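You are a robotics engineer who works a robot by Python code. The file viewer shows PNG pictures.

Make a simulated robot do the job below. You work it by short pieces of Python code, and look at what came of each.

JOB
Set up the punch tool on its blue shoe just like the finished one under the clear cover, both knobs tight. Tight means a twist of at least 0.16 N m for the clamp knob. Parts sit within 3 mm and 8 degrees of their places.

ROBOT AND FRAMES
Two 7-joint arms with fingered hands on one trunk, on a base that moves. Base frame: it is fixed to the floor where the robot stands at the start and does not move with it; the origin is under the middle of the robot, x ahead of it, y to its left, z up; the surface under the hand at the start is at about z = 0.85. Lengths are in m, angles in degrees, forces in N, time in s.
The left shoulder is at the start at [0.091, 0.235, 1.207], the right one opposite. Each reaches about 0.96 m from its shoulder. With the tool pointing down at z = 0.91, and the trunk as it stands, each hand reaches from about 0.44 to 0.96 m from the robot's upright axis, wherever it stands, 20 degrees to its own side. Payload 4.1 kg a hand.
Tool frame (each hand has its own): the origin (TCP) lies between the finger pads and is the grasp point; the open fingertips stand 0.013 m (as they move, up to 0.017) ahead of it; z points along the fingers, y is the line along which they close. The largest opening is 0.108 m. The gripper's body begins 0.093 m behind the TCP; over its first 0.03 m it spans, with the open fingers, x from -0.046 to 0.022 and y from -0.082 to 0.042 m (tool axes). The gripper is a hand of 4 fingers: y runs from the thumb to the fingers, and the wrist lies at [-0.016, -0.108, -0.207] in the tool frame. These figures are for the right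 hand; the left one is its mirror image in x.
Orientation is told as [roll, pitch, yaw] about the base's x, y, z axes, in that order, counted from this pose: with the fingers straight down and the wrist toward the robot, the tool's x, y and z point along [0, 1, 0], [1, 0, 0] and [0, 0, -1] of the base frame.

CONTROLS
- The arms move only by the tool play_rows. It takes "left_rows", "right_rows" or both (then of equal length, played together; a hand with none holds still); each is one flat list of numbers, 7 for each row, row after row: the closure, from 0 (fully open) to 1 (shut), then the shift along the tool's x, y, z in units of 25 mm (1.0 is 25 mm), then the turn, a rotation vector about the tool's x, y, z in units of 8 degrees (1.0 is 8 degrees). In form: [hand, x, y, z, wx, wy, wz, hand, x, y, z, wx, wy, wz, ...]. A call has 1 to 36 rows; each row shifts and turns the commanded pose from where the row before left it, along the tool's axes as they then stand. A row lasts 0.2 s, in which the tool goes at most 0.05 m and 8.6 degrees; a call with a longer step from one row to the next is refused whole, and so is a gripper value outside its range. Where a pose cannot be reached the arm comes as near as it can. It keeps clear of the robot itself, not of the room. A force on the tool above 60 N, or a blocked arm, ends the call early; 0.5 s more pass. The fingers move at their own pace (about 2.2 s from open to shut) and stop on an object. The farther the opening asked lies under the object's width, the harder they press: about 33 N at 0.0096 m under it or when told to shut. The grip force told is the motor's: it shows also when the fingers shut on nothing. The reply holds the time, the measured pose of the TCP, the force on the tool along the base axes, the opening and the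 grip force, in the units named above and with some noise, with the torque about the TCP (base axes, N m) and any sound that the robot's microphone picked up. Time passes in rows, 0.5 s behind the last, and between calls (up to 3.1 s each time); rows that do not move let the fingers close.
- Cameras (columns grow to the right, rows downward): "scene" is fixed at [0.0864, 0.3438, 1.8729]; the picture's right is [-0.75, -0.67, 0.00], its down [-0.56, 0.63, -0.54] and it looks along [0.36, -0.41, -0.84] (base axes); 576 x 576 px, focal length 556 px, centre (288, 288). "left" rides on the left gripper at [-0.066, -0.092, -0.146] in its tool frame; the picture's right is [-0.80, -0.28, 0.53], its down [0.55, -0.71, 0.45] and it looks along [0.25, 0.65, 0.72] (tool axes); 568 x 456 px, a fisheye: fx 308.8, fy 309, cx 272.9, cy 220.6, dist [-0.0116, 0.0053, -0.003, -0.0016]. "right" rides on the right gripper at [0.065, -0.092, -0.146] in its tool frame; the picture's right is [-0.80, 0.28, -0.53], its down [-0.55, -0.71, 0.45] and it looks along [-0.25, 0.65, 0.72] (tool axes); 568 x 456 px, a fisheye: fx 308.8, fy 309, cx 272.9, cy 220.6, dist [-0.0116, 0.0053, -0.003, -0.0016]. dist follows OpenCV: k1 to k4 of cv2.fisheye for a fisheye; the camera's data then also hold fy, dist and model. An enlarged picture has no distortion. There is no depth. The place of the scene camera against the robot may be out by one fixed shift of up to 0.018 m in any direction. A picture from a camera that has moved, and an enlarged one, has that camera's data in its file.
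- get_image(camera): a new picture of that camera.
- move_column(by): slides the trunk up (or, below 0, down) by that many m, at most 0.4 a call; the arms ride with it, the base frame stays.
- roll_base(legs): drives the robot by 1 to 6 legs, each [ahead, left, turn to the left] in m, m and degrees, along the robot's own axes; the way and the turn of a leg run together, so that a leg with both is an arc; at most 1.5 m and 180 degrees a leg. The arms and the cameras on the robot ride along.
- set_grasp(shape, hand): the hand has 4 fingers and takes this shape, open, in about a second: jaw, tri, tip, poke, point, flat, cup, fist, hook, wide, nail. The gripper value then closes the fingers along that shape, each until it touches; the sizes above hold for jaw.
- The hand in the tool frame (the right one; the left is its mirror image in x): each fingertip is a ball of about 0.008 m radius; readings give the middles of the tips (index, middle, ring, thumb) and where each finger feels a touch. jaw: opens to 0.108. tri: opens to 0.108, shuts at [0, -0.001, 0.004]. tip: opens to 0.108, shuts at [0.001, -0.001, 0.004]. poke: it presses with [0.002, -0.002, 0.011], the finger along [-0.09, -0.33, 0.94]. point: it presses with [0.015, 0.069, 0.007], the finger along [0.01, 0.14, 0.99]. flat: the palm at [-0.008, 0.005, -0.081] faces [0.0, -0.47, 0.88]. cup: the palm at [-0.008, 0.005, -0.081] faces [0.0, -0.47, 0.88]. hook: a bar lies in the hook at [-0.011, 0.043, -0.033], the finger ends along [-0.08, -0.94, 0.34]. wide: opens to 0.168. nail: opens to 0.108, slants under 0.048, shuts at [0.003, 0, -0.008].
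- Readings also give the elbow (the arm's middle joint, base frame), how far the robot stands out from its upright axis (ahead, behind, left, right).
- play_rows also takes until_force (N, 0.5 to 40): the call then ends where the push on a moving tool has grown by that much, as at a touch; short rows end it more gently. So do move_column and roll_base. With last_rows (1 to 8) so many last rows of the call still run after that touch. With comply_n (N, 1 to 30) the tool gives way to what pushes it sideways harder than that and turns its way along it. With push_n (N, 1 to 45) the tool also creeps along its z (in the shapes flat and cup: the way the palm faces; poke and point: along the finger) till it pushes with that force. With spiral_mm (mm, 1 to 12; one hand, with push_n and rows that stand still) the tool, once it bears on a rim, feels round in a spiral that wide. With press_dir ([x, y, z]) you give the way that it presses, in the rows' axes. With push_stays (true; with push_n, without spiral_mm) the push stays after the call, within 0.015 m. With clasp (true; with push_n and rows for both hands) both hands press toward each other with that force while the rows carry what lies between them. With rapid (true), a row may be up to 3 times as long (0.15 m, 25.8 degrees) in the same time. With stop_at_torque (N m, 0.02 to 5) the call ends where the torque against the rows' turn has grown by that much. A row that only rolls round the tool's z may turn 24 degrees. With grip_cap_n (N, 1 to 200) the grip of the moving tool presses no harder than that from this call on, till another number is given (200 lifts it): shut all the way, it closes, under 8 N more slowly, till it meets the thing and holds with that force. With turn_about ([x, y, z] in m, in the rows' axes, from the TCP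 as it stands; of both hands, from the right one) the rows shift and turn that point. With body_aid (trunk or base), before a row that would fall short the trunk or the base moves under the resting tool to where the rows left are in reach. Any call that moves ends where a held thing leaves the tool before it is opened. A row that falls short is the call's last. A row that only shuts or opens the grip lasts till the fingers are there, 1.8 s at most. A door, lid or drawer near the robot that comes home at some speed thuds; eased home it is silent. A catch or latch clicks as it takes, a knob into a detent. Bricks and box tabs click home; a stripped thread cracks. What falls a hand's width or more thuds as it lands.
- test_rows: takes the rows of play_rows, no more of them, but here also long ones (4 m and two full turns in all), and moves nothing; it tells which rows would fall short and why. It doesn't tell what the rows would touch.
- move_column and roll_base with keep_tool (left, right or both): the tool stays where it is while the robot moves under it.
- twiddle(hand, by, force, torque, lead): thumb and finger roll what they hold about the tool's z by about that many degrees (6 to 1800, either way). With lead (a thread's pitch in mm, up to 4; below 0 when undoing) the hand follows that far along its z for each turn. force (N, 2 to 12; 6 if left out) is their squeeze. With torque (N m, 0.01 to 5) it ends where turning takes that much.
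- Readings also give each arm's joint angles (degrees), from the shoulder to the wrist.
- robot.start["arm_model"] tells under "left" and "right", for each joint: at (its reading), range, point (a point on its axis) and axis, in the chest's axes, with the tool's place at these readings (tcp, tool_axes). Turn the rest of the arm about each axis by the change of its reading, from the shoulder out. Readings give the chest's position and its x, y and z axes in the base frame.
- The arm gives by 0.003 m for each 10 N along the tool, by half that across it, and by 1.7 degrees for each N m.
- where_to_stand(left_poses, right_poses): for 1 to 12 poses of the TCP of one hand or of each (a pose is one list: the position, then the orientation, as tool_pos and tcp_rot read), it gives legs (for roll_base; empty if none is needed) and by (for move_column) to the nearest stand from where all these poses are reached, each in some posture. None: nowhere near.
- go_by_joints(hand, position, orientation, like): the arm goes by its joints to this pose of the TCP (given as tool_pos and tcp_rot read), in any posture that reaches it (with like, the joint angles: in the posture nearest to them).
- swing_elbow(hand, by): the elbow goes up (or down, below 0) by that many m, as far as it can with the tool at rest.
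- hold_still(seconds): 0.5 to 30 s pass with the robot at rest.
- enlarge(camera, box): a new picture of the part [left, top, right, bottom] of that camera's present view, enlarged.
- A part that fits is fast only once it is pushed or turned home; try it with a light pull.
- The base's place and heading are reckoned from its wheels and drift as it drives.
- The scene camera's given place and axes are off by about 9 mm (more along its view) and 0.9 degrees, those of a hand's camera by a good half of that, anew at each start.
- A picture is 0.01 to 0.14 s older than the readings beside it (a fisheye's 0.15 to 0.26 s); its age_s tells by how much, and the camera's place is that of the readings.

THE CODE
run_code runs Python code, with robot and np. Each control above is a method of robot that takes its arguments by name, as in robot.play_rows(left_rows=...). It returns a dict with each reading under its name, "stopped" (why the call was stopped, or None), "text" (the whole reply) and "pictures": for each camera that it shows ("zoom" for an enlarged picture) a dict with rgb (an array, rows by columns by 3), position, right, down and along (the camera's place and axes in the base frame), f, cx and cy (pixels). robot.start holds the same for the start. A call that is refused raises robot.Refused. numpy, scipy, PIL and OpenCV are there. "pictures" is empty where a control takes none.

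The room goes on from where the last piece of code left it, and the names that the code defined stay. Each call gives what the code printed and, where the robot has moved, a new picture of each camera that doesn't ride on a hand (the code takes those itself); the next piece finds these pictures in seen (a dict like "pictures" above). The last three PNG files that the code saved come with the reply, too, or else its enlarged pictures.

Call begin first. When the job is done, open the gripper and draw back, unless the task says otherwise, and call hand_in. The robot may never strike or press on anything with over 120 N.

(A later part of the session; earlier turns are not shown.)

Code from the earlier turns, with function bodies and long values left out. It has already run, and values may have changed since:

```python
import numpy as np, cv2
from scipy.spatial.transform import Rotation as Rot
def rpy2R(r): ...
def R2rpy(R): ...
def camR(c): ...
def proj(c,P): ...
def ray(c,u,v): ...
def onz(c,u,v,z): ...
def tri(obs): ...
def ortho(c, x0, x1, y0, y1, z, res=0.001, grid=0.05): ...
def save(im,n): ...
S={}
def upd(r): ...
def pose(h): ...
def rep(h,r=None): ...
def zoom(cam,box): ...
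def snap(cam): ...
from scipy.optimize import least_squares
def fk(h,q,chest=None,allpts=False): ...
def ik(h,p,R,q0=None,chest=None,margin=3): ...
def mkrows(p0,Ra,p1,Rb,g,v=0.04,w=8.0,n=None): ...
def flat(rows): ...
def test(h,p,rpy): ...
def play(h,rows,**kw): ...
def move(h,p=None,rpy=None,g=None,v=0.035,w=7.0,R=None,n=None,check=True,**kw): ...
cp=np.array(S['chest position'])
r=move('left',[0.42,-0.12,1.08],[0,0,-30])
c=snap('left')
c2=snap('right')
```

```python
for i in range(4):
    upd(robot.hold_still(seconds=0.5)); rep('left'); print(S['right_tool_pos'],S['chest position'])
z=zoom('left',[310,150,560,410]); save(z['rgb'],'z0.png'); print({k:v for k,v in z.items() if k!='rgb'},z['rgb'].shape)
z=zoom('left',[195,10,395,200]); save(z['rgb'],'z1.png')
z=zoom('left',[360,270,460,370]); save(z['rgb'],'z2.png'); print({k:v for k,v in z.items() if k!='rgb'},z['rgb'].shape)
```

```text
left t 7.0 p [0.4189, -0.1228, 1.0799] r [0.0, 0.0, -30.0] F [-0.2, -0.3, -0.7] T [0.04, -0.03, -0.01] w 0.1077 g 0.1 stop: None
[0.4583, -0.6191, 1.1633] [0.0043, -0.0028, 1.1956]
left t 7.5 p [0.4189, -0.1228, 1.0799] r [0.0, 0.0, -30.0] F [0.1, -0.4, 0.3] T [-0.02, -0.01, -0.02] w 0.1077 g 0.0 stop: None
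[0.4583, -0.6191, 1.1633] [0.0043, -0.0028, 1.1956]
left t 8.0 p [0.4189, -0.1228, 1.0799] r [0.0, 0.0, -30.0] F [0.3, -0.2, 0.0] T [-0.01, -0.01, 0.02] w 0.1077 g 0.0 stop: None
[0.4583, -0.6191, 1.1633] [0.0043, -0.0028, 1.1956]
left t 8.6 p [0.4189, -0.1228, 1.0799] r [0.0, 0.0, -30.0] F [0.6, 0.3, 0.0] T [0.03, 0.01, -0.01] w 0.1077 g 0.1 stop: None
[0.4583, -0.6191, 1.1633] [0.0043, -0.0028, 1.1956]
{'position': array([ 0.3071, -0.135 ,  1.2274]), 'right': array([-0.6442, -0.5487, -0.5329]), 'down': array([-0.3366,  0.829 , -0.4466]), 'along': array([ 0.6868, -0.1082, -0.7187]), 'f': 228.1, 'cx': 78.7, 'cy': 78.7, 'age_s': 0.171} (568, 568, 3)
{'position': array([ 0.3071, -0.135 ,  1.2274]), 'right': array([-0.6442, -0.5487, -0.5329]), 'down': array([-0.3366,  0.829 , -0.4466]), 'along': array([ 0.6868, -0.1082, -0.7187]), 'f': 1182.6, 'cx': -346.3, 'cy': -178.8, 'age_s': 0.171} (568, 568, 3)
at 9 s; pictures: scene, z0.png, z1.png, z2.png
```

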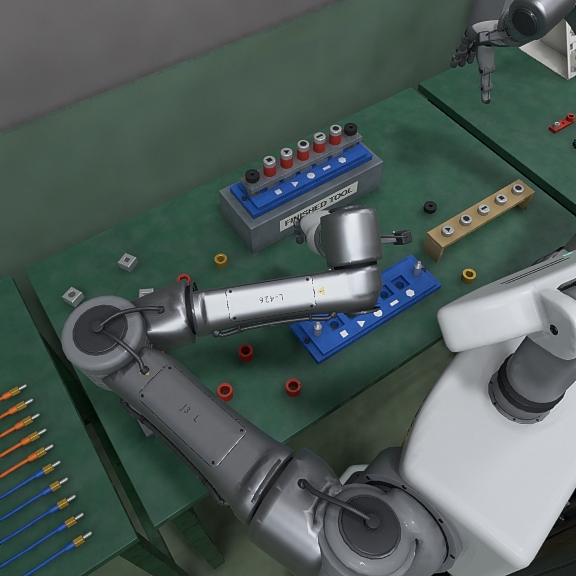

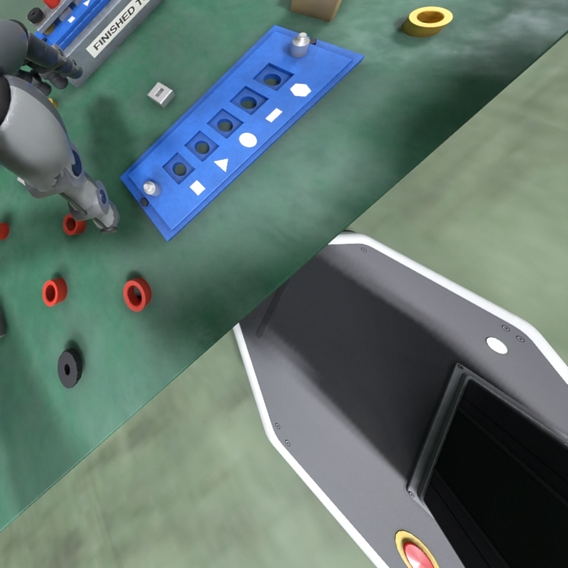

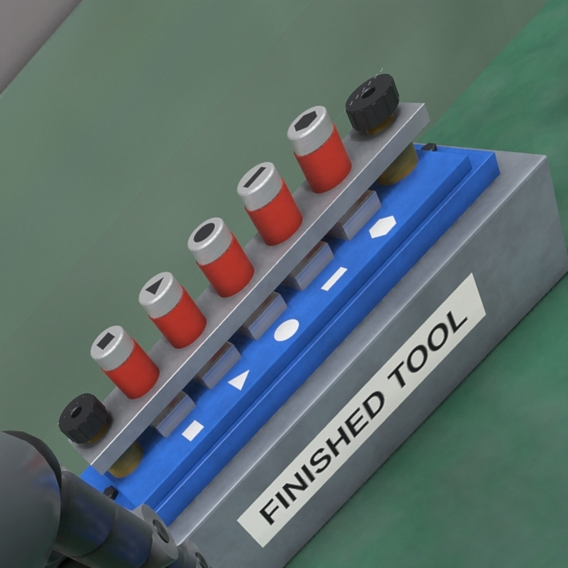

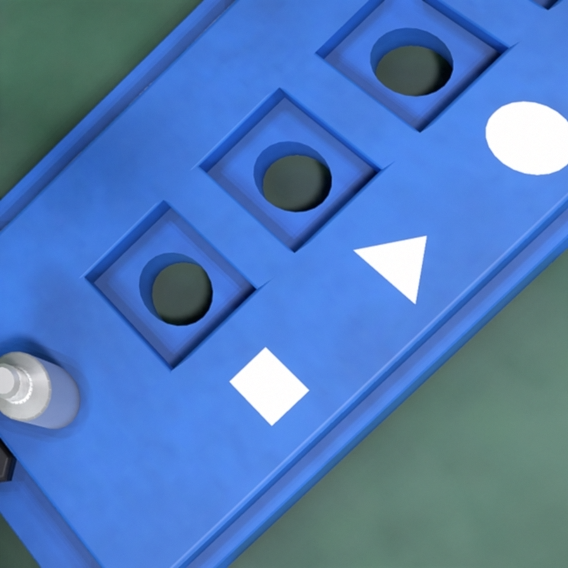

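```python
src5 = r'''
def look(cam,P,half=45,c=None):
    c=c or snap(cam); u,v=proj(c,P); H,W=c['rgb'].shape[:2]
    if not(0<u<W and 0<v<H): return None
    u=np.clip(u,half,W-half); v=np.clip(v,half,H-half)
    return zoom(cam,[u-half,v-half,u+half,v+half])
def patch(c,P,half=0.02,res=0.0001,yaw=0):
    n=int(round(2*half/res)); t=half-(np.arange(n)+0.5)*res
    A,B=np.meshgrid(t,t,indexing='ij'); cs,sn=np.cos(np.radians(yaw)),np.sin(np.radians(yaw))
    W=np.stack([P[0]+cs*A-sn*B,P[1]+sn*A+cs*B,np.full_like(A,P[2])],-1)
    uv=(proj(c,W)-0.5).astype(np.float32)
    return cv2.remap(c['rgb'],uv[...,0],uv[...,1],cv2.INTER_LINEAR),W
def symc(z,P):
    im,W=patch(z,P,0.022)
    m=(im[...,0].astype(int)>150)&(im[...,1]>150)
    n,lab,st,ce=cv2.connectedComponentsWithStats(m.astype(np.uint8))
    best=None
    for i in range(1,n):
        x,y,w,h,a=st[i]
        if a<6000 or x==0 or y==0 or x+w>=im.shape[1] or y+h>=im.shape[0]: continue
        d=np.hypot(*(ce[i]-im.shape[0]/2))
        if best is None or d<best[0]: best=(d,i,a)
    if best is None: return None,0,im
    return W[lab==best[1]].mean(0),best[2]*0.01,im
'''
exec(src5)
c=snap('left')
SY=[onz(c,u,v,0.868) for u,v in[(412,349),(440,321),(466,290),(489,261),(509,232)]]
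ims=[]
for P in SY:
    z=look('left',P,40,c); q,a,im=symc(z,P); print(P,q,a); ims.append(im)
save(np.hstack(ims),'z0.png')
```

```text
[ 0.3638 -0.1338  0.868 ] [ 0.3639 -0.1343  0.868 ] 165.66
[ 0.3522 -0.1762  0.868 ] [ 0.3529 -0.1773  0.868 ] 125.87
[ 0.3419 -0.2208  0.868 ] [ 0.3419 -0.2204  0.868 ] 256.21
[ 0.331  -0.2633  0.868 ] [ 0.3309 -0.2635  0.868 ] 133.87
[ 0.3206 -0.307   0.868 ] [ 0.3198 -0.3066  0.868 ] 238.27
at 9 s; pictures: none, as the robot has not moved
```

View /workdir/runs/start0/z0.png

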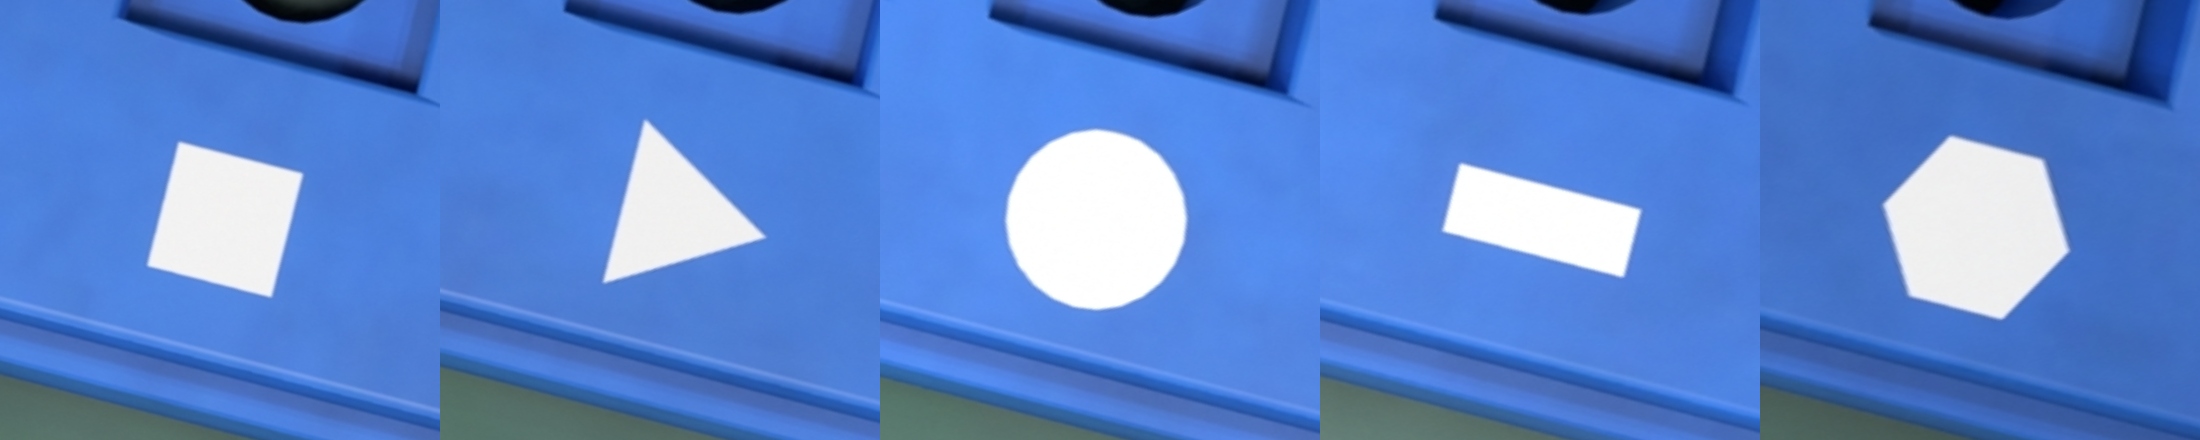

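```python
OBS={'left':[],'right':[]}
def collect(h):
    c=snap(h); p,R=pose(h); got=[]
    for i,P in enumerate(SY):
        z=look(h,P,45,c)
        if z is None: continue
        q,a,im=symc(z,P)
        if q is None or abs(a/[165.66,125.87,256.2,133.9,238.3][i]-1)>0.12: continue
        OBS[h].append(dict(i=i,pos=np.array(z['position']),R=camR(z),q=q,p=p,Rt=R,view=S['clock'],a=a)); got.append((i,np.round((q-P)[:2]*1000,1).tolist()))
    print(got); return c
SY=[np.array([0.3639-0.011*i,-0.1343-0.04308*i,0.868]) for i in range(5)]
collect('left')
poses=[([0.40,-0.14,0.99],[0,0,-20]),([0.37,-0.20,0.98],[0,0,-14]),([0.36,-0.22,0.98],[0,0,-55]),([0.33,-0.20,1.0],[0,0,-95]),([0.36,-0.16,1.05],[0,0,-75]),([0.38,-0.15,1.02],[15,0,-50]),([0.38,-0.16,1.02],[-15,-10,-50]),([0.40,-0.16,1.02],[0,15,-40]),([0.40,-0.16,1.02],[0,-15,-20]),([0.40,-0.15,1.02],[0,0,10])]
ims=[]
for p,r_ in poses:
    try: move('left',p,r_)
    except RuntimeError as e: print('skip',p,r_,str(e)[:150]); continue
    upd(robot.hold_still(seconds=0.5)); rep('left'); ims.append(cv2.resize(collect('left')['rgb'],(284,228)))
while len(ims)<12: ims.append(ims[0]*0)
save(np.vstack([np.hstack(ims[i:i+4]) for i in(0,4,8)]),'h.png')
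```

```text
[(0, [0.0, -0.0]), (1, [0.0, 0.0]), (2, [-0.0, 0.1]), (3, [-0.0, 0.1]), (4, [-0.1, 0.1])]
left t 10.2 p [0.4024, -0.1376, 0.9911] r [0.0, -0.1, -20.2] F [0.0, 0.7, -0.5] T [0.0, 0.03, 0.0] w 0.1076 g 0.1 stop: None
[(0, [-1.0, 1.4]), (1, [-1.0, 1.5]), (2, [-0.8, 1.6]), (3, [-0.8, 1.6]), (4, [-0.7, 1.6])]
left t 11.9 p [0.3681, -0.1992, 0.9794] r [-0.3, 0.2, -13.9] F [-0.6, 0.4, -0.2] T [-0.03, 0.0, 0.03] w 0.1076 g 0.0 stop: None
[(1, [0.2, 2.1]), (2, [0.1, 2.1]), (3, [0.2, 2.3]), (4, [0.2, 2.3])]
left t 14.7 p [0.3607, -0.2212, 0.9811] r [0.5, -0.2, -54.8] F [-0.1, 0.6, -1.1] T [0.03, 0.01, -0.03] w 0.1076 g 0.0 stop: None
[(0, [0.6, 4.8]), (1, [0.7, 4.8]), (2, [0.7, 4.7]), (3, [0.7, 4.7]), (4, [0.7, 4.6])]
left t 16.8 p [0.329, -0.1998, 0.9998] r [-0.1, 0.0, -94.9] F [-0.6, -0.5, 0.0] T [-0.03, -0.03, -0.03] w 0.1076 g 0.1 stop: None
[(0, [1.4, 3.3]), (1, [1.4, 3.1]), (2, [1.4, 3.0]), (3, [1.3, 2.6]), (4, [1.3, 2.2])]
left t 18.3 p [0.3594, -0.1588, 1.0516] r [-0.1, -0.1, -75.2] F [0.7, -0.6, -0.3] T [0.01, -0.04, 0.03] w 0.1076 g 0.0 stop: None
[(0, [0.3, 3.2]), (1, [0.4, 3.2]), (2, [0.4, 3.4]), (3, [0.3, 3.6]), (4, [0.4, 3.5])]
left t 20.2 p [0.3802, -0.1509, 1.0183] r [15.2, 0.2, -50.1] F [-0.7, -0.7, -0.1] T [0.01, -0.03, 0.0] w 0.1076 g 0.0 stop: None
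[(0, [0.6, 3.7]), (1, [0.6, 3.8]), (2, [0.4, 4.0]), (3, [0.3, 4.1]), (4, [0.2, 4.2])]
left t 22.1 p [0.3803, -0.1593, 1.0182] r [-15.4, -10.1, -49.7] F [-0.7, 0.6, -0.3] T [0.03, 0.01, 0.0] w 0.1076 g 0.1 stop: None
[(0, [-0.1, -0.1]), (1, [-0.0, 0.0]), (2, [0.0, 0.1]), (3, [0.0, 0.2]), (4, [-0.0, 0.3])]
left t 24.3 p [0.4002, -0.1592, 1.0199] r [0.0, 15.1, -40.2] F [0.4, -0.3, -0.3] T [0.0, 0.02, 0.02] w 0.1076 g 0.1 stop: None
[(0, [-2.0, 4.1]), (1, [-2.1, 4.1]), (2, [-2.1, 4.1]), (3, [-2.2, 4.1]), (4, [-2.2, 4.0])]
left t 26.5 p [0.399, -0.1613, 1.0226] r [-0.2, -15.1, -20.4] F [-0.4, -0.9, 0.8] T [0.02, 0.04, 0.03] w 0.1076 g 0.0 stop: None
[(0, [2.6, 0.4]), (1, [2.6, 0.7]), (2, [2.7, 1.0]), (3, [2.7, 1.3]), (4, [2.7, 1.7])]
left t 28.4 p [0.4002, -0.1491, 1.0185] r [0.5, -0.1, 10.3] F [0.8, 0.7, 1.0] T [-0.01, -0.01, 0.0] w 0.1076 g 0.0 stop: None
[(0, [-0.2, 0.3]), (1, [-0.4, 0.3]), (2, [-0.4, 0.3]), (3, [-0.5, 0.4]), (4, [-0.5, 0.4])]
at 28 s; pictures: scene, h.png
```

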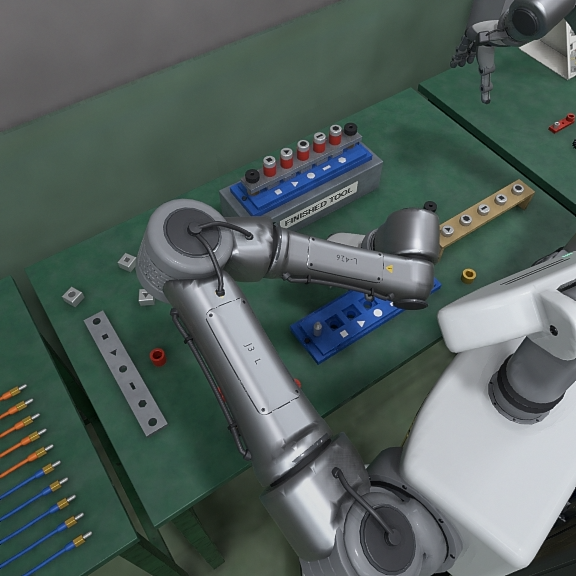

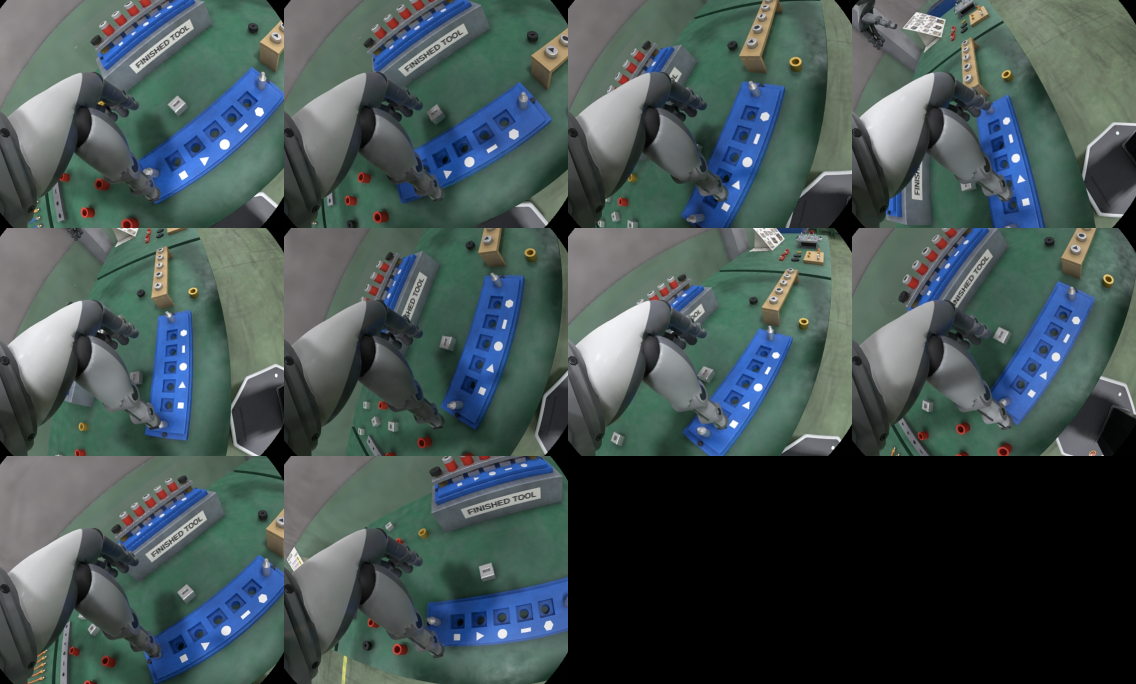

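```python
def calib(h,obs=None,show=True):
    obs=obs or OBS[h]
    def f(x):
        dt=x[:3]*1e-3; dR=Rot.from_rotvec(x[3:6]*1e-2).as_matrix(); P=x[6:].reshape(5,3); res=[]
        for o in obs:
            d=o['R'].T@(o['q']-o['pos']); d=o['R']@dR@d; d/=np.linalg.norm(d); c=o['pos']+o['R']@dt
            e=P[o['i']]-c; res.append((e-d*(d@e))*1000)
        return np.r_[np.ravel(res),x[:6]*0.01]
    s=least_squares(f,np.r_[np.zeros(6),np.ravel(SY)])
    res=s.fun[:-6].reshape(-1,3)
    if show:
        print('dt mm',s.x[:3],'dr deg',np.degrees(s.x[3:6]*1e-2),'rms',res.std()); print(s.x[6:].reshape(5,3), np.linalg.norm(np.diff(s.x[6:].reshape(5,3),axis=0),axis=1))
        for v in sorted({o['view'] for o in obs}): print(v,res[[o['view']==v for o in obs]].mean(0),res[[o['view']==v for o in obs]].std(0))
        cov=np.linalg.inv(s.jac.T@s.jac)*res.var()*5; print('sd',np.sqrt(np.diag(cov))[:9])
    return s
s=calib('left')
o=OBS['left'][0]; print(o['Rt'].T@(o['pos']-o['p']), o['Rt'].T@o['R'])
```

```text
dt mm [-5.9747 -7.7857 -0.5519] dr deg [-0.8128  0.0664  0.1233] rms 0.4891807196210997
[[ 0.3657 -0.1328  0.8792]
 [ 0.3551 -0.1752  0.879 ]
 [ 0.3445 -0.2176  0.8786]
 [ 0.3339 -0.26    0.8782]
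 [ 0.3233 -0.3025  0.8777]] [0.0437 0.0437 0.0437 0.0438]
8.6 [-0.4202  0.9017 -0.2677] [0.0707 0.1424 0.1593]
10.2 [ 0.1729 -0.0219  0.0501] [0.1815 0.0531 0.0413]
11.9 [-0.1274  0.0232 -0.0151] [0.0888 0.0826 0.0261]
14.7 [-0.1107 -0.8054  0.026 ] [0.0685 0.1272 0.1603]
16.8 [ 0.4579  1.0608 -0.3374] [0.1527 0.1506 0.2672]
18.3 [ 0.0677 -0.646   0.2711] [0.0244 0.075  0.1426]
20.2 [0.85   0.0892 0.3052] [0.0423 0.1086 0.0501]
22.1 [-0.5573 -0.4911  0.1325] [0.1139 0.122  0.2037]
24.3 [ 0.0611 -0.7656  0.1047] [0.0925 0.1153 0.1602]
26.5 [-0.9493  0.2057 -0.2746] [0.1473 0.1504 0.0372]
28.4 [0.5299 0.454  0.0023] [0.0946 0.2164 0.1202]
sd [1.6041 1.9319 1.4382 0.5467 0.5104 0.384  0.0007 0.0005 0.0021]
[-0.0665 -0.0907 -0.1475] [[-0.7973  0.5496  0.2497]
 [-0.2835 -0.706   0.6489]
 [ 0.5329  0.4466  0.7187]]
at 28 s; pictures: none, as the robot has not moved
```

```python
move('left',[0.38,-0.18,0.99],[0,0,-14]); upd(robot.hold_still(seconds=0.5)); rep('left')
def one():
    c=snap('left'); out=[]
    for i in(1,3):
        z=look('left',SY[i],45,c); q,a,im=symc(z,SY[i]); out.append((q-SY[i])[:2]*1000)
    print(S['left_tool_pos'],S['left_tcp_rot'],np.round(np.ravel(out),2),S['left_joint angles'],S['chest position'])
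one()
for ax in(0,1,2,5):
    for sg in(1,-1):
        row=[0]*7; row[1+ax]=sg*0.8 if ax<3 else sg*0.8
        play('left',[row,[0]*7,[0]*7,[-x for x in row],[0]*7,[0]*7]); print(ax,sg,end=' '); one()
```

```text
left t 30.0 p [0.3814, -0.1807, 0.9926] r [0.0, -0.3, -13.6] F [0.5, 0.0, 0.4] T [0.01, 0.0, 0.04] w 0.1076 g 0.0 stop: None
[0.3814, -0.1807, 0.9926] [0.0, -0.3, -13.6] [0.88 1.32 0.97 1.24] [108.1, 12.5, -90.9, 131.2, 59.1, -88.5, 132.4] [0.0039, -0.0033, 1.1934]
0 1 [0.3826, -0.1806, 0.9914] [0.0, -0.3, -13.6] [1.19 0.8  1.29 1.09] [107.5, 12.5, -91.0, 131.0, 58.7, -88.7, 132.2] [0.0039, -0.0032, 1.1934]
0 -1 [0.3806, -0.1797, 0.9903] [-0.1, -0.1, -14.1] [1.53 1.54 1.36 1.5 ] [107.7, 12.8, -91.2, 131.5, 58.5, -88.3, 132.1] [0.0039, -0.0033, 1.1927]
1 1 [0.3814, -0.1777, 0.9911] [-0.1, -0.1, -14.1] [-0.25  1.73 -0.23  1.68] [107.8, 12.9, -91.4, 131.5, 58.4, -88.1, 132.2] [0.0041, -0.0033, 1.1936]
1 -1 [0.3823, -0.1787, 0.9906] [0.0, -0.1, -14.1] [0.51 1.84 0.47 1.79] [107.4, 12.8, -91.3, 131.3, 58.3, -88.3, 131.8] [0.0038, -0.0033, 1.1936]
2 1 [0.3835, -0.1804, 0.9915] [0.0, -0.1, -14.1] [-0.14  1.09 -0.25  1.12] [107.5, 12.5, -91.4, 131.0, 58.3, -88.2, 131.9] [0.0029, -0.0034, 1.1943]
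2 -1 [0.3806, -0.1802, 0.9913] [0.0, -0.1, -14.1] [1.44 1.38 1.33 1.29] [108.2, 12.7, -91.3, 131.2, 58.8, -87.8, 132.1] [0.0028, -0.0041, 1.1907]
5 1 [0.3802, -0.18, 0.9901] [-0.1, -0.1, -14.0] [-0.21  1.04 -0.28  1.01] [107.8, 12.7, -91.1, 131.3, 58.6, -88.2, 132.1] [0.003, -0.004, 1.1907]
5 -1 [0.3814, -0.1803, 0.9912] [-0.2, -0.3, -14.0] [-0.26  0.56 -0.27  0.52] [107.4, 12.7, -91.0, 131.3, 58.3, -88.5, 132.0] [0.0029, -0.0043, 1.1907]
at 42 s; pictures: scene, 179_zoom.png, 182_zoom.png, 183_zoom.png
```

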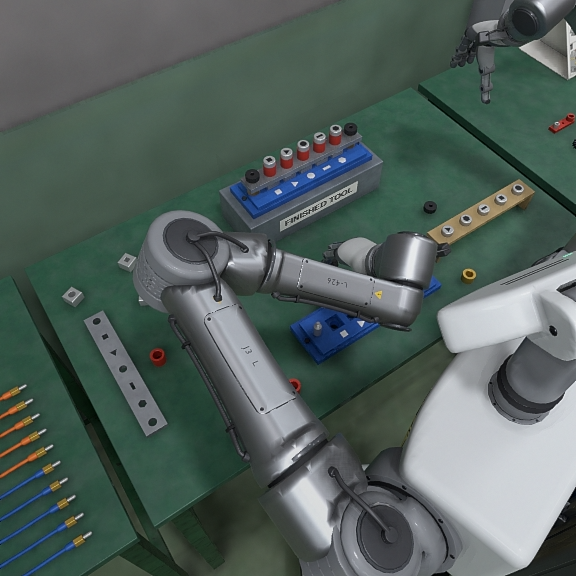

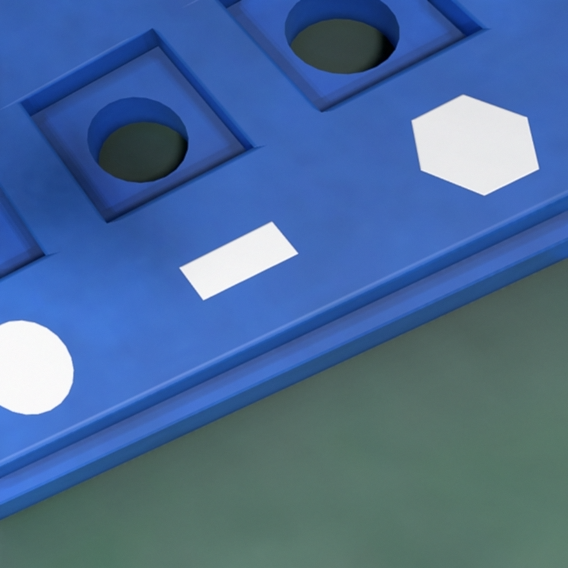

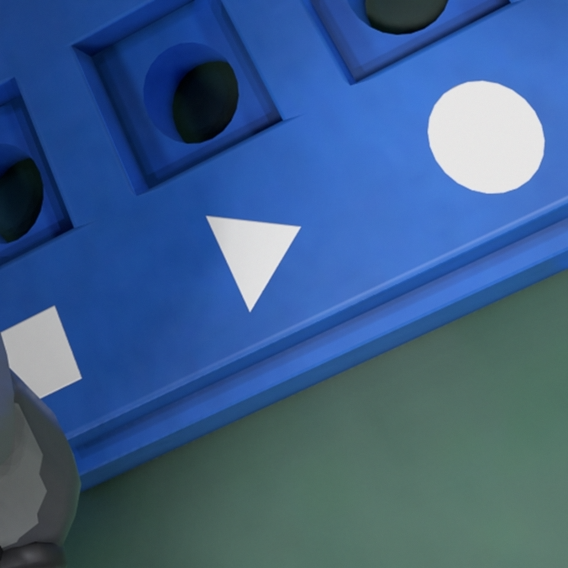

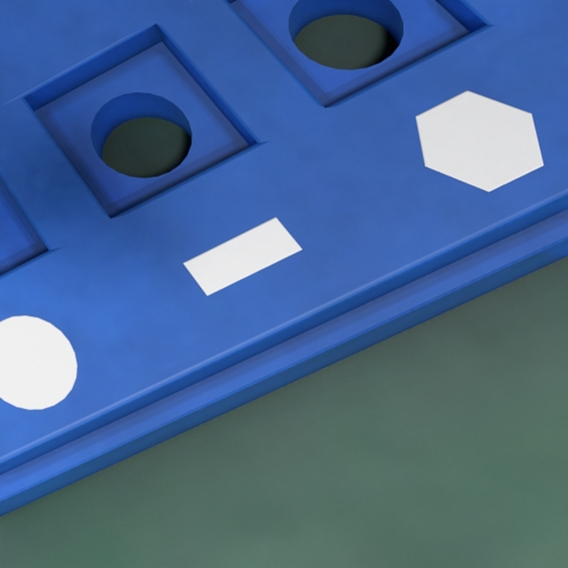

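```python
c=snap('left')
zs=zoom('scene',[260,140,370,215])
save(zs['rgb'],'z0.png'); save(c['rgb'],'z1.png')
print(zs['rgb'].shape)
```

```text
(576, 576, 3)
at 42 s; pictures: z0.png, z1.png
```

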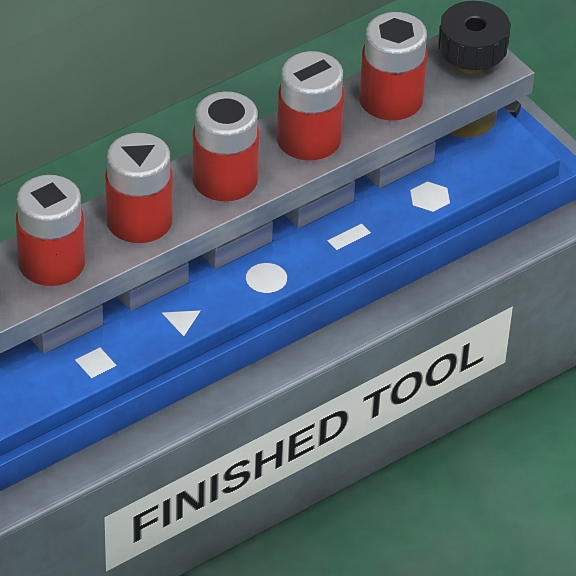

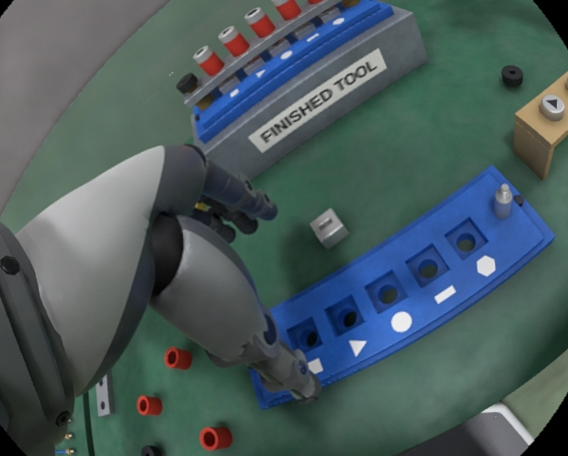

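```python
FS=[tri([(zs,a,b),(c,u,v)])[0] for (a,b),(u,v) in zip([(96,362),(182,319),(266,277),(349,237),(430,196)],[(234,93),(260,73),(287,55),(313,37),(339,21)])]
print(np.array(FS))
SY=list(s.x[6:].reshape(5,3)); AREA=np.array([165.66,125.87,256.2,133.9,238.3])*0.97
OBS={'left':OBS['left'],'right':[]}
def collect(h,pts=None):
    c=snap(h); p,R=pose(h); got=[]
    for i,P in enumerate(SY+FS):
        z=look(h,P,45,c)
        if z is None: continue
        d=P-z['position']
        if abs(d[2])/np.linalg.norm(d)<0.45: continue
        q,a,im=symc(z,P)
        if q is None or abs(a/AREA[i%5]-1)>0.10: continue
        OBS[h].append(dict(i=i,pos=np.array(z['position']),R=camR(z),q=q,p=p,Rt=R,view=S['clock'],a=a)); got.append(i)
    print(got,end=' '); return c
rng=np.random.default_rng(1); nv=0
for k in range(40):
    p=[rng.uniform(0.36,0.43),rng.uniform(-0.24,-0.10),rng.uniform(0.99,1.14)]; r_=[rng.uniform(-18,18),rng.uniform(-18,18),rng.uniform(-85,10)]
    q,e=ik('left',np.array(p),rpy2R(r_),margin=8)
    if e>0.5: continue
    try: move('left',p,r_)
    except RuntimeError as e: continue
    upd(robot.hold_still(seconds=0.5)); c=collect('left'); nv+=1
    if nv>=24: break
print(nv); rep('left'); save(c['rgb'],'h.png')
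```

```text
[[ 0.6646 -0.2722  0.9622]
 [ 0.6536 -0.3149  0.9626]
 [ 0.6433 -0.3578  0.9614]
 [ 0.6306 -0.3989  0.9632]
 [ 0.6196 -0.4412  0.9634]]
[1, 2, 3, 4, 6, 7, 8, 9] [1, 2, 3, 4, 5, 6, 7, 8, 9] [0, 1, 2, 3, 4, 5, 6, 7, 8, 9] [0, 1, 2, 3, 4, 5, 6, 7, 8, 9] [0, 1, 2, 3, 4, 5, 6, 7, 8, 9] [0, 1, 2, 3, 4, 7, 8, 9] [0, 1, 2, 3, 4] [1, 2, 3, 4, 5, 6, 7, 8, 9] [0, 1, 2, 3, 4, 8, 9] [0, 1, 2, 3, 4] [0, 1, 2, 3, 4, 9] [0, 1, 2, 3, 4, 6, 7, 8] [0, 1, 2, 3, 4] [0, 1, 2, 3, 4, 5, 6, 7, 8, 9] [0, 1, 2, 3, 4, 8, 9] [0, 1, 2, 3, 4] [0, 1, 2, 3, 4, 5, 6, 7, 8, 9] [0, 1, 2, 3, 4] [0, 1, 2, 3, 4] [2, 3, 4] [0, 2, 3, 4, 7, 8] [0, 1, 2, 3, 4, 5, 6, 7, 8, 9] [0, 1, 2, 3, 4, 6, 7] [0, 1, 2, 3, 4] 24
left t 91.8 p [0.4118, -0.1786, 1.0206] r [14.4, -17.3, -56.6] F [0.9, -0.8, -0.1] T [-0.03, -0.01, -0.02] w 0.1076 g 0.0 stop: None
at 92 s; pictures: scene, h.png
```

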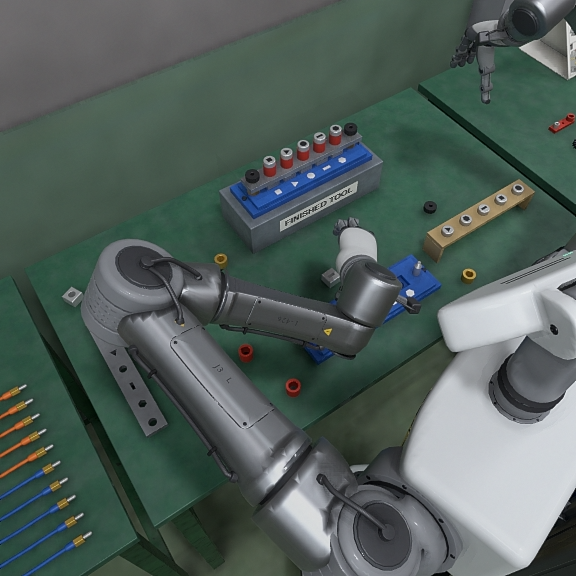

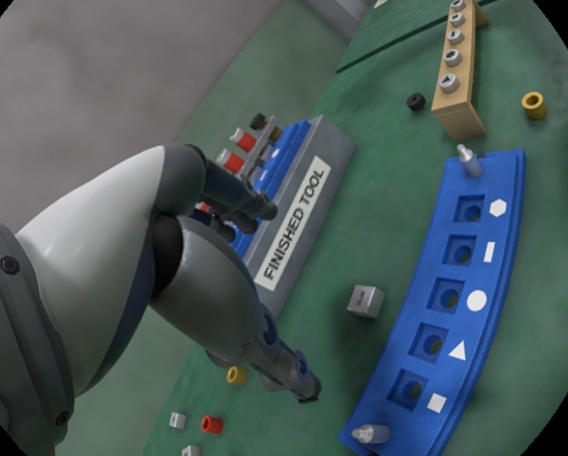

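```python
def calib2(h,fixgeo=None):
    obs=OBS[h]; views=sorted({o['view'] for o in obs}); vi=np.array([views.index(o['view']) for o in obs]); nv=len(views)
    Rs=np.array([o['R'] for o in obs]); pos=np.array([o['pos'] for o in obs]); ii=np.array([o['i'] for o in obs]); tp=np.array([o['p'] for o in obs])
    dc=np.einsum('nji,nj->ni',Rs,np.array([o['q'] for o in obs])-pos); dc/=np.linalg.norm(dc,axis=1)[:,None]
    def geo(g):
        out=[]
        for k in(0,1):
            a=np.radians(g[4*k+3]); out+= [g[4*k:4*k+3]*1e-3+(j-2)*g[8]*1e-3*np.array([np.sin(a),-np.cos(a),0]) for j in range(5)]
        return np.array(out)
    def f(x):
        dt=x[:3]*1e-3; dR=Rot.from_rotvec(np.radians(x[3:6])).as_matrix(); P=geo(x[6:15]); e=x[15:].reshape(nv,6)
        E=Rot.from_rotvec(np.radians(e[vi,3:])).as_matrix()
        d=np.einsum('nij,njk,kl,nl->ni',E,Rs,dR,dc); c=tp+np.einsum('nij,nj->ni',E,pos+Rs@dt-tp)+e[vi,:3]*1e-3
        v=P[ii]-c; r=(v-d*(d*v).sum(1)[:,None])/np.linalg.norm(v,axis=1)[:,None]/2e-4
        return np.r_[r.ravel(),(e[:,:3]/0.7).ravel(),(e[:,3:]/0.12).ravel(),x[:3]/4,x[3:6]/0.5]
    x0=np.r_[np.zeros(6),SY[2]*1e3,-14,FS[2]*1e3,-14,44,np.zeros(nv*6)]
    s=least_squares(f,x0,loss='soft_l1',f_scale=2)
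    sd=np.sqrt(np.diag(np.linalg.inv(s.jac.T@s.jac)))
    print('dt',s.x[:3],'dr',s.x[3:6],'geo',s.x[6:15]); print('sd',sd[:15]); print('rms',s.fun[:len(obs)*3].std(), 'view err',s.x[15:].reshape(nv,6).std(0))
    return s,geo(s.x[6:15])
sL,PL=calib2('left')
```

```text
dt [-5.0071 -3.7395 -0.9258] dr [-0.2755 -0.0529 -0.0718] geo [ 344.7497 -217.2881  875.7111  -14.164   650.0309 -356.171   965.3731  -14.1738   43.979 ]
sd [0.4348 0.496  0.6644 0.0662 0.0648 0.0776 0.3421 0.3248 0.794  0.1027 0.7412 0.7123 0.7299 0.1073 0.104 ]
rms 0.38847431942216903 view err [0.5535 0.6582 0.5553 0.0432 0.0465 0.0419]
at 92 s; pictures: none, as the robot has not moved
```

```python
CAL={'left':(sL.x[:3]*1e-3,sL.x[3:6].copy()),'right':(np.zeros(3),np.zeros(3)),'scene':(np.zeros(3),np.zeros(3))}
src6=r'''
def fix(c,cam):
    c=dict(c); R=camR(c); U,_,Vt=np.linalg.svd(R); R=U@Vt; dt,dr=CAL[cam]
    c['raw']=(np.array(c['position']),R.copy())
    c['position']=np.array(c['position'])+R@dt; R=R@Rot.from_rotvec(np.radians(dr)).as_matrix()
    c['right'],c['down'],c['along']=R.T; c['cam']=cam; return c
def zoom(cam,box): return fix(robot.enlarge(camera=cam,box=[int(round(x)) for x in box])['pictures']['zoom'],cam)
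def snap(cam): return fix(robot.get_image(camera=cam)['pictures'][cam],cam)
def Rz(a): return Rot.from_euler('z',a,degrees=True).as_matrix()
def gridpatch(c,P,half=0.025,res=0.0001,yaw=0,step=0.005):
    im,W=patch(c,P,half,res,yaw); im=im.copy(); n=im.shape[0]
    k=int(half/step)
    for i in range(-k,k+1):
        for j in range(-k,k+1):
            x=int(n/2+i*step/res); y=int(n/2+j*step/res)
            cv2.circle(im,(x,y),2 if (i==0 and j==0) else 1,(255,255,0) if (i or j) else (255,0,0),-1)
    return im
'''
exec(src6)
YAW=-14.17; RW=Rz(YAW); C2=PL[2].copy()
move('left',[0.39,-0.16,0.97],[0,0,-25]); upd(robot.hold_still(seconds=0.5)); rep('left')
c=snap('left')
O=C2+RW@[0.031,0,0]
ims=[]
for P in(O,O+RW@[0,-0.088,0],O+RW@[0,-0.132,0]):
    z=look('left',P,50,c); ims.append(gridpatch(z,P,0.025,0.0001,YAW))
save(np.hstack(ims),'z0.png'); save(z['rgb'],'z1.png'); save(c['rgb'],'h.png')
```

```text
left t 94.0 p [0.391, -0.1612, 0.9707] r [0.0, 0.0, -25.1] F [0.6, 0.1, 0.6] T [-0.02, 0.0, 0.0] w 0.1076 g 0.1 stop: None
at 94 s; pictures: scene, z0.png, z1.png, h.png
```

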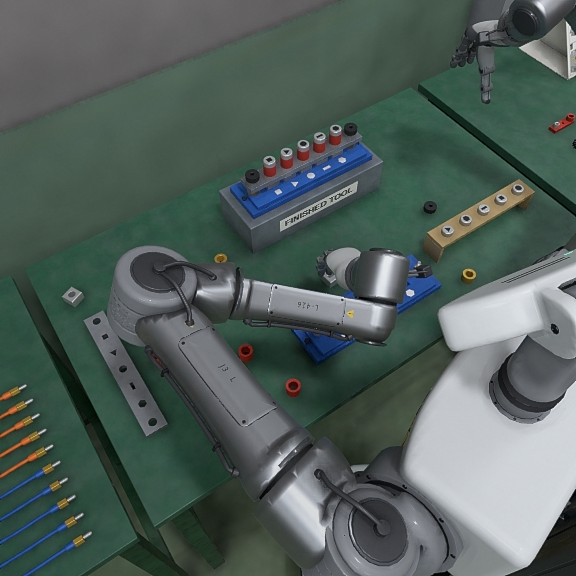

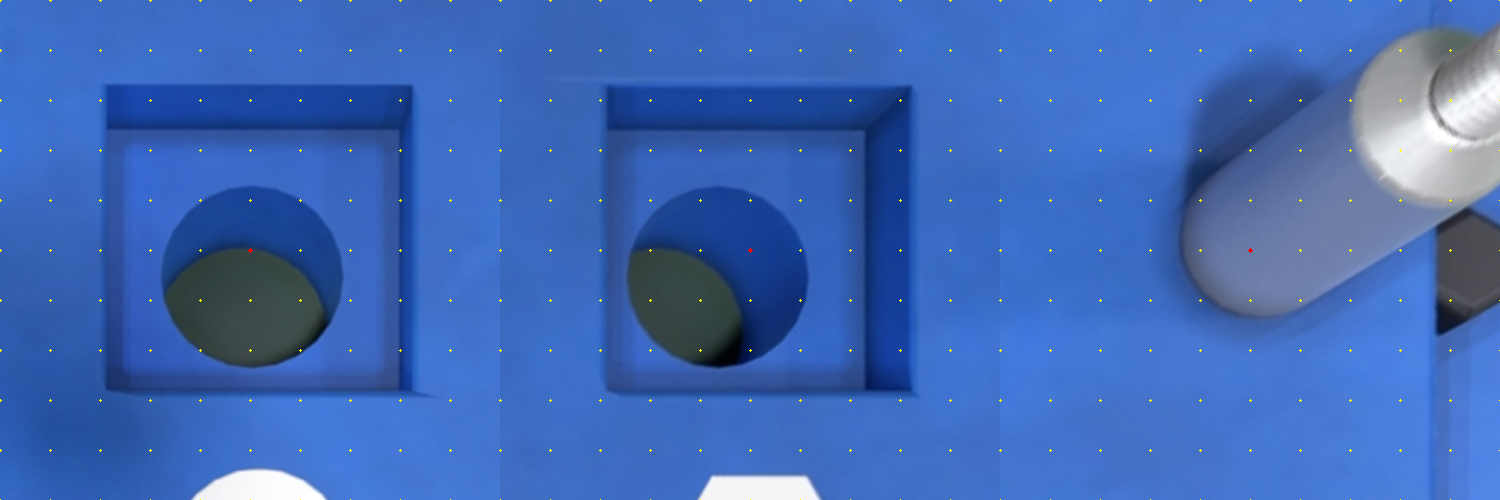

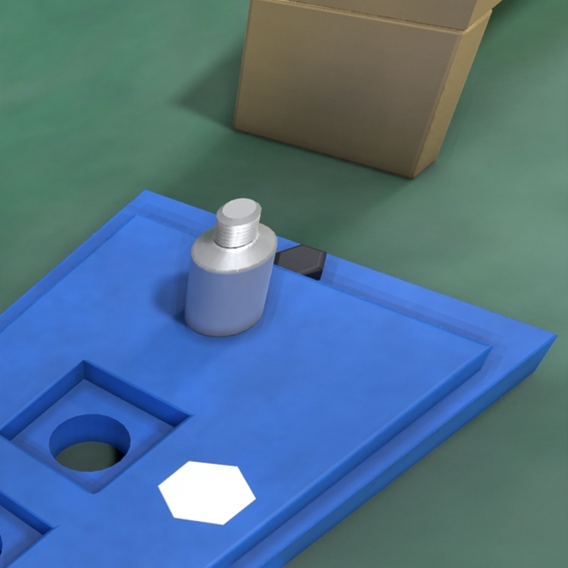

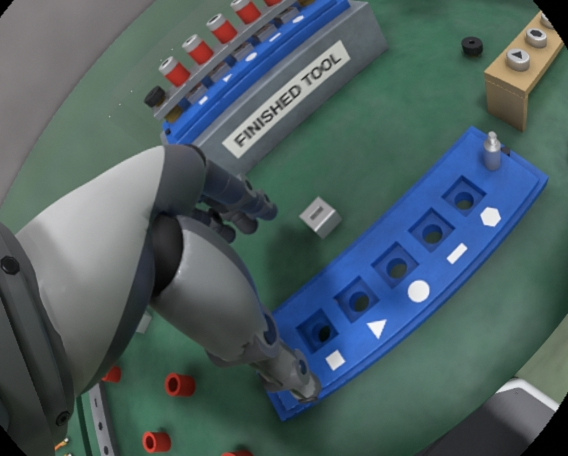

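```python
src7=r'''
from scipy.ndimage import map_coordinates, gaussian_filter1d
def seg(a,b,n=8,m=0.12):
    a=np.array(a,float);b=np.array(b,float); t=np.linspace(m,1-m,n)[:,None]; d=b-a
    return np.hstack([a+t*d,np.tile(d/np.linalg.norm(d),(n,1))])
def poly(pts,n=8,m=0.12,which=None):
    return np.vstack([seg(pts[i],pts[(i+1)%len(pts)],n,m) for i in range(len(pts)) if which is None or i in which])
def circ(c,r,n=36,a0=0,a1=360):
    a=np.radians(np.linspace(a0,a1,n,endpoint=(a1-a0)<360)); o=np.stack([np.cos(a),np.sin(a),0*a],1)
    return np.hstack([np.array(c)+r*o,np.stack([-np.sin(a),np.cos(a),0*a],1)])
def ngon(c,r,k,a0): return [np.array(c,float)+r*np.array([np.cos(a),np.sin(a),0]) for a in np.radians(a0+360/k*np.arange(k))]
def rect(c,hx,hy): return [np.array(c,float)+[sx*hx,sy*hy,0] for sx,sy in((1,1),(-1,1),(-1,-1),(1,-1))]
def xf(E,R,t): return np.hstack([E[:,:3]@R.T+t,E[:,3:6]@R.T])
def shape(kind,c,s,n=8):
    # outline in the shoe's axes (mm); s = circumradius or (half short, half long)
    if kind=='sq': return poly(ngon(c,s,4,45),n)
    if kind=='tri': return poly(ngon(c,s,3,-90),n)
    if kind=='rnd': return circ(c,s,4*n)
    if kind=='slot': return poly(rect(c,s[0],s[1]),n)
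    if kind=='hex': return poly(ngon(c,s,6,-90),max(3,n*2//3))
KINDS=['sq','tri','rnd','slot','hex']
def _f(c):
    if '_f' not in c: c['_f']=cv2.GaussianBlur(c['rgb'].astype(np.float32),(0,0),0.7)
    return c['_f']
def samp(c,uv):
    sh=uv.shape[:-1]; u=(uv.reshape(-1,1,2)-0.5).astype(np.float32); out=[]
    for i in range(0,len(u),30000): out.append(cv2.remap(_f(c),u[i:i+30000,:,0],u[i:i+30000,:,1],cv2.INTER_LINEAR,borderMode=cv2.BORDER_REPLICATE))
    return np.vstack(out).reshape(*sh,3)
def findedges(c,E,rng_mm,thr=4,test=None):
    # E in m (world). normal = right-hand side of the tangent as seen from above (outward for ccw outlines)
    uv=proj(c,E[:,:3]); t=proj(c,E[:,:3]+1e-4*E[:,3:6])-uv; t/=np.linalg.norm(t,axis=1)[:,None]+1e-12; nr=np.stack([-t[:,1],t[:,0]],1)
    dist=np.linalg.norm(E[:,:3]-c['position'],axis=1).mean(); cs=max(0.3,(E[:,:3].mean(0)-c['position'])@c['along']/dist)
    ppm=c['f']/dist/1000/cs**1.5; k=max(3,rng_mm*ppm); off=np.arange(-np.ceil(k)-4,np.ceil(k)+4.1,0.5)
    pr=np.mean([samp(c,uv[:,None]+off[None,:,None]*nr[:,None]+s*t[:,None]) for s in(-1.5,0,1.5)],0)
    g=np.linalg.norm(gaussian_filter1d(pr,1.2,axis=1,order=1),axis=2)*2
    sc=g*np.exp(-0.5*(off/k)**2)[None]
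    pk=np.zeros_like(g,bool); pk[:,1:-1]=(g[:,1:-1]>=g[:,:-2])&(g[:,1:-1]>=g[:,2:]); pk[:,:8]=False; pk[:,-8:]=False
    if test is not None:
        ins=np.roll(pr,6,1); outs=np.roll(pr,-6,1); pk&=test(ins,outs)
    sc=np.where(pk,sc,0); j=np.clip(sc.argmax(1),1,len(off)-2); i=np.arange(len(j))
    a,b,d=g[i,j-1],g[i,j],g[i,j+1]; o=off[j]+0.25*(a-d)/np.minimum(a-2*b+d,-1e-6)
    H,W=c['rgb'].shape[:2]; ok=(sc.max(1)>0)&(b>thr)&(uv[:,0]>6)&(uv[:,0]<W-6)&(uv[:,1]>6)&(uv[:,1]<H-6)
    return uv+o[:,None]*nr,nr,ok,ppm
def efit(groups,x0,prior=None,rngs=(2.5,1.2,0.6,0.4),thr=4,sig=0.08,show=False):
    # groups: list of (cam, fun(x)->E in m, test or None)
    x=np.array(x0,float)
    for rg in rngs:
        D=[findedges(c,f(x),rg,thr,t) for c,f,t in groups]
        def res(x):
            out=[(((proj(c,f(x)[:,:3])-q)*n).sum(1)/ppm)[ok]/sig for (c,f,t),(q,n,ok,ppm) in zip(groups,D)]
            return np.concatenate(out)
        cs=max(1.0,rg*0.25/sig)
        def full(x):
            r=res(x); r=np.sign(r)*cs*np.sqrt(np.log1p((r/cs)**2))
            return r if prior is None else np.r_[r,prior(x)]
        s=least_squares(full,x,diff_step=None,x_scale=1.0,max_nfev=25); x=s.x
    r=res(x)*sig; info=dict(n=len(r),inl=int((abs(r)<0.2).sum()),med=float(np.median(abs(r))) if len(r) else 9)
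    try: info['sd']=np.sqrt(np.diag(np.linalg.inv(s.jac.T@s.jac)))
    except Exception: info['sd']=None
    info['D']=D
    if show: print(x,{k:v for k,v in info.items() if k!='D'})
    return x,info
def draw(c,Es,col=(255,0,255),im=None,sc=1):
    im=c['rgb'].copy() if im is None else im
    if sc!=1 and im.shape==c['rgb'].shape: im=cv2.resize(im,None,fx=sc,fy=sc,interpolation=cv2.INTER_CUBIC)
    for u,v in proj(c,Es[:,:3]):
        if abs(u)<5000 and abs(v)<5000: cv2.circle(im,(int((u*sc-.5)*16),int((v*sc-.5)*16)),14,col,-1,cv2.LINE_AA,4)
    return im
def isblue(p): return (p[...,2]>p[...,0]*1.35+8)&(p[...,2]>p[...,1]*1.15)
def T_sym(i,o): return (i[...,0]>110)&(i[...,0]>0.8*i[...,2])&isblue(o)
def T_blue(i,o): return isblue(i)&isblue(o)
def mm(E): E=E.copy(); E[:,:3]*=1e-3; return E
def P6(x): return Rot.from_euler('xyz',x[3:6],degrees=True).as_matrix(),np.array(x[:3])*1e-3
'''
exec(src7)
c=snap('left')
ZS=[look('left',O+RW@[-0.012,y,0],48,c) for y in(0.066,0.0,-0.066,-0.1)]
def symE(g): # g: symbol x offset, sizes
    return np.vstack([shape(k,[g[0],88-44*i,0],s) for i,(k,s) in enumerate(zip(KINDS,[g[1],g[2],g[3],(g[4],g[5]),g[6]]))])
def pockE(h): return np.vstack([poly(rect([0,88-44*i,0],h,h)) for i in range(5)])
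def holeE(d,r): return np.vstack([circ([0,88-44*i,-d],r) for i in range(5)])
def W_(x,E): R,t=P6(x); return xf(mm(E),RW@R,O+RW@t)
gr=[]
for z in ZS:
    gr+=[(z,lambda x:W_(x,symE(x[6:13])),T_sym),(z,lambda x:W_(x,pockE(x[13])),T_blue),(z,lambda x:W_(x,holeE(x[14],x[15])),None)]
x,info=efit(gr,[1,-1,0,0,0,0,-32,8.8,9.4,8.8,3.4,9.1,9.4,15.3,8,9.3],prior=lambda x:x[3:5]/0.1,thr=2,show=True)
ims=[draw(z,np.vstack([g[1](x) for g in gr[:3]])) for z in ZS[:3]]
save(np.hstack(ims),'z0.png')
```

```text
[  1.2895  -0.9403  -0.3223   0.1039   0.3572  -0.0235 -31.9781   8.9753   9.7046   8.8792   3.468    9.2319   9.4668  15.3662   9.5242   9.417 ] {'n': 807, 'inl': 730, 'med': 0.03706051905942541, 'sd': array([0.0162, 0.0069, 0.035 , 0.0181, 0.0593, 0.0072, 0.0184, 0.025 , 0.0277, 0.014 , 0.013 , 0.0147, 0.0151, 0.0097, 0.033 , 0.0057])}
at 94 s; pictures: z0.png
```

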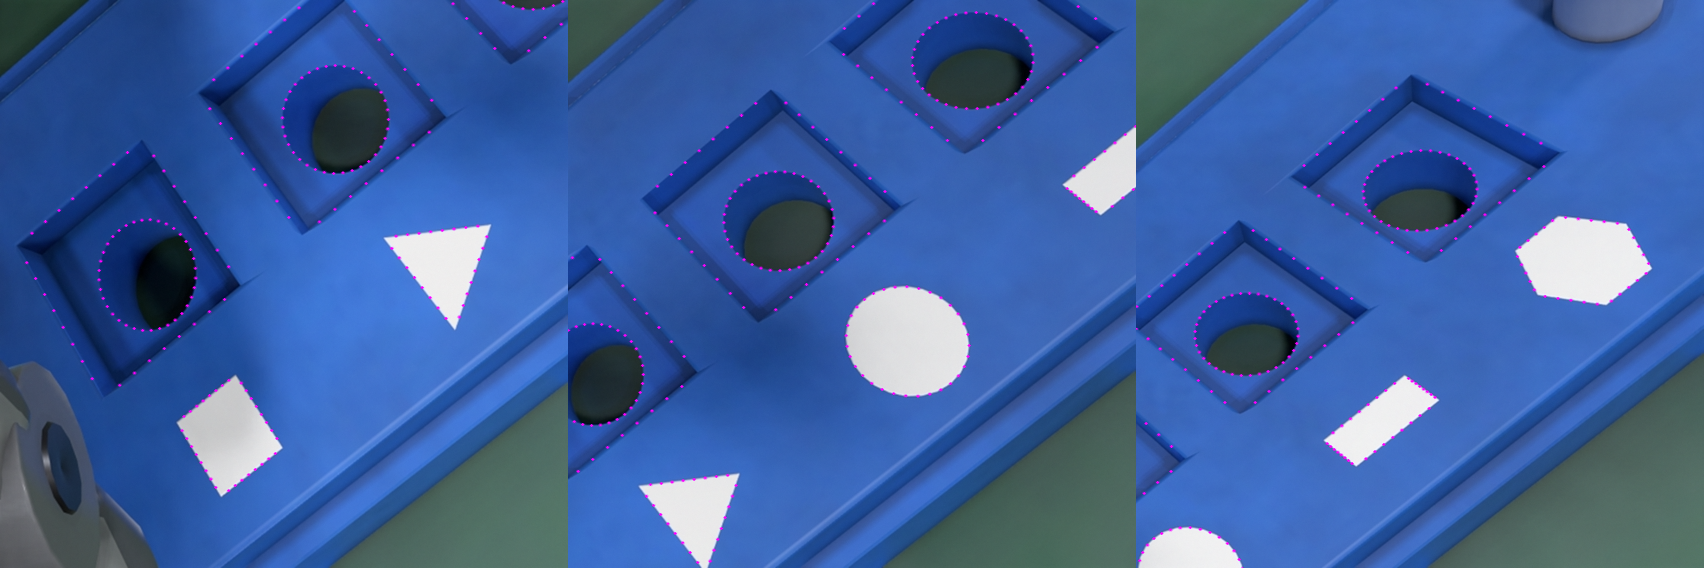

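```python
V1=dict(shoe=ZS,die=look('left',[0.478,-0.228,0.865],35,c),post=look('left',O+RW@[0,-0.132,0.015],35,c))
move('left',[0.40,-0.21,0.965],[0,0,-75]); upd(robot.hold_still(seconds=0.5)); rep('left'); c=snap('left')
V2=dict(shoe=[look('left',O+RW@[-0.012,y,0],48,c) for y in(0.066,0.0,-0.066,-0.1)],die=look('left',[0.478,-0.228,0.865],35,c),post=look('left',O+RW@[0,-0.132,0.015],35,c),post0=look('left',O+RW@[0,0.132,0.015],35,c))
move('left',[0.44,-0.20,0.94],[0,-10,-10]); upd(robot.hold_still(seconds=0.5)); rep('left'); c=snap('left')
V3=dict(shoe=[look('left',O+RW@[-0.012,y,0],48,c) for y in(0.066,0.0,-0.066,-0.1)],die=look('left',[0.478,-0.228,0.865],40,c),post=look('left',O+RW@[0,-0.132,0.015],35,c))
save(np.hstack([V['die']['rgb'] for V in(V1,V2,V3) if V['die']]),'z0.png'); save(np.hstack([V['post']['rgb'] for V in(V1,V2,V3) if V['post']]),'z1.png'); save(c['rgb'],'h.png')
```

```text
left t 96.4 p [0.3997, -0.2087, 0.9667] r [0.1, -0.1, -74.8] F [-0.6, -0.9, 0.2] T [-0.01, -0.01, 0.04] w 0.1076 g 0.1 stop: None
left t 99.4 p [0.4388, -0.201, 0.9376] r [0.1, -10.0, -10.1] F [0.1, 0.0, -0.1] T [-0.05, -0.01, 0.03] w 0.1076 g 0.1 stop: None
at 99 s; pictures: scene, z0.png, z1.png, h.png
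```

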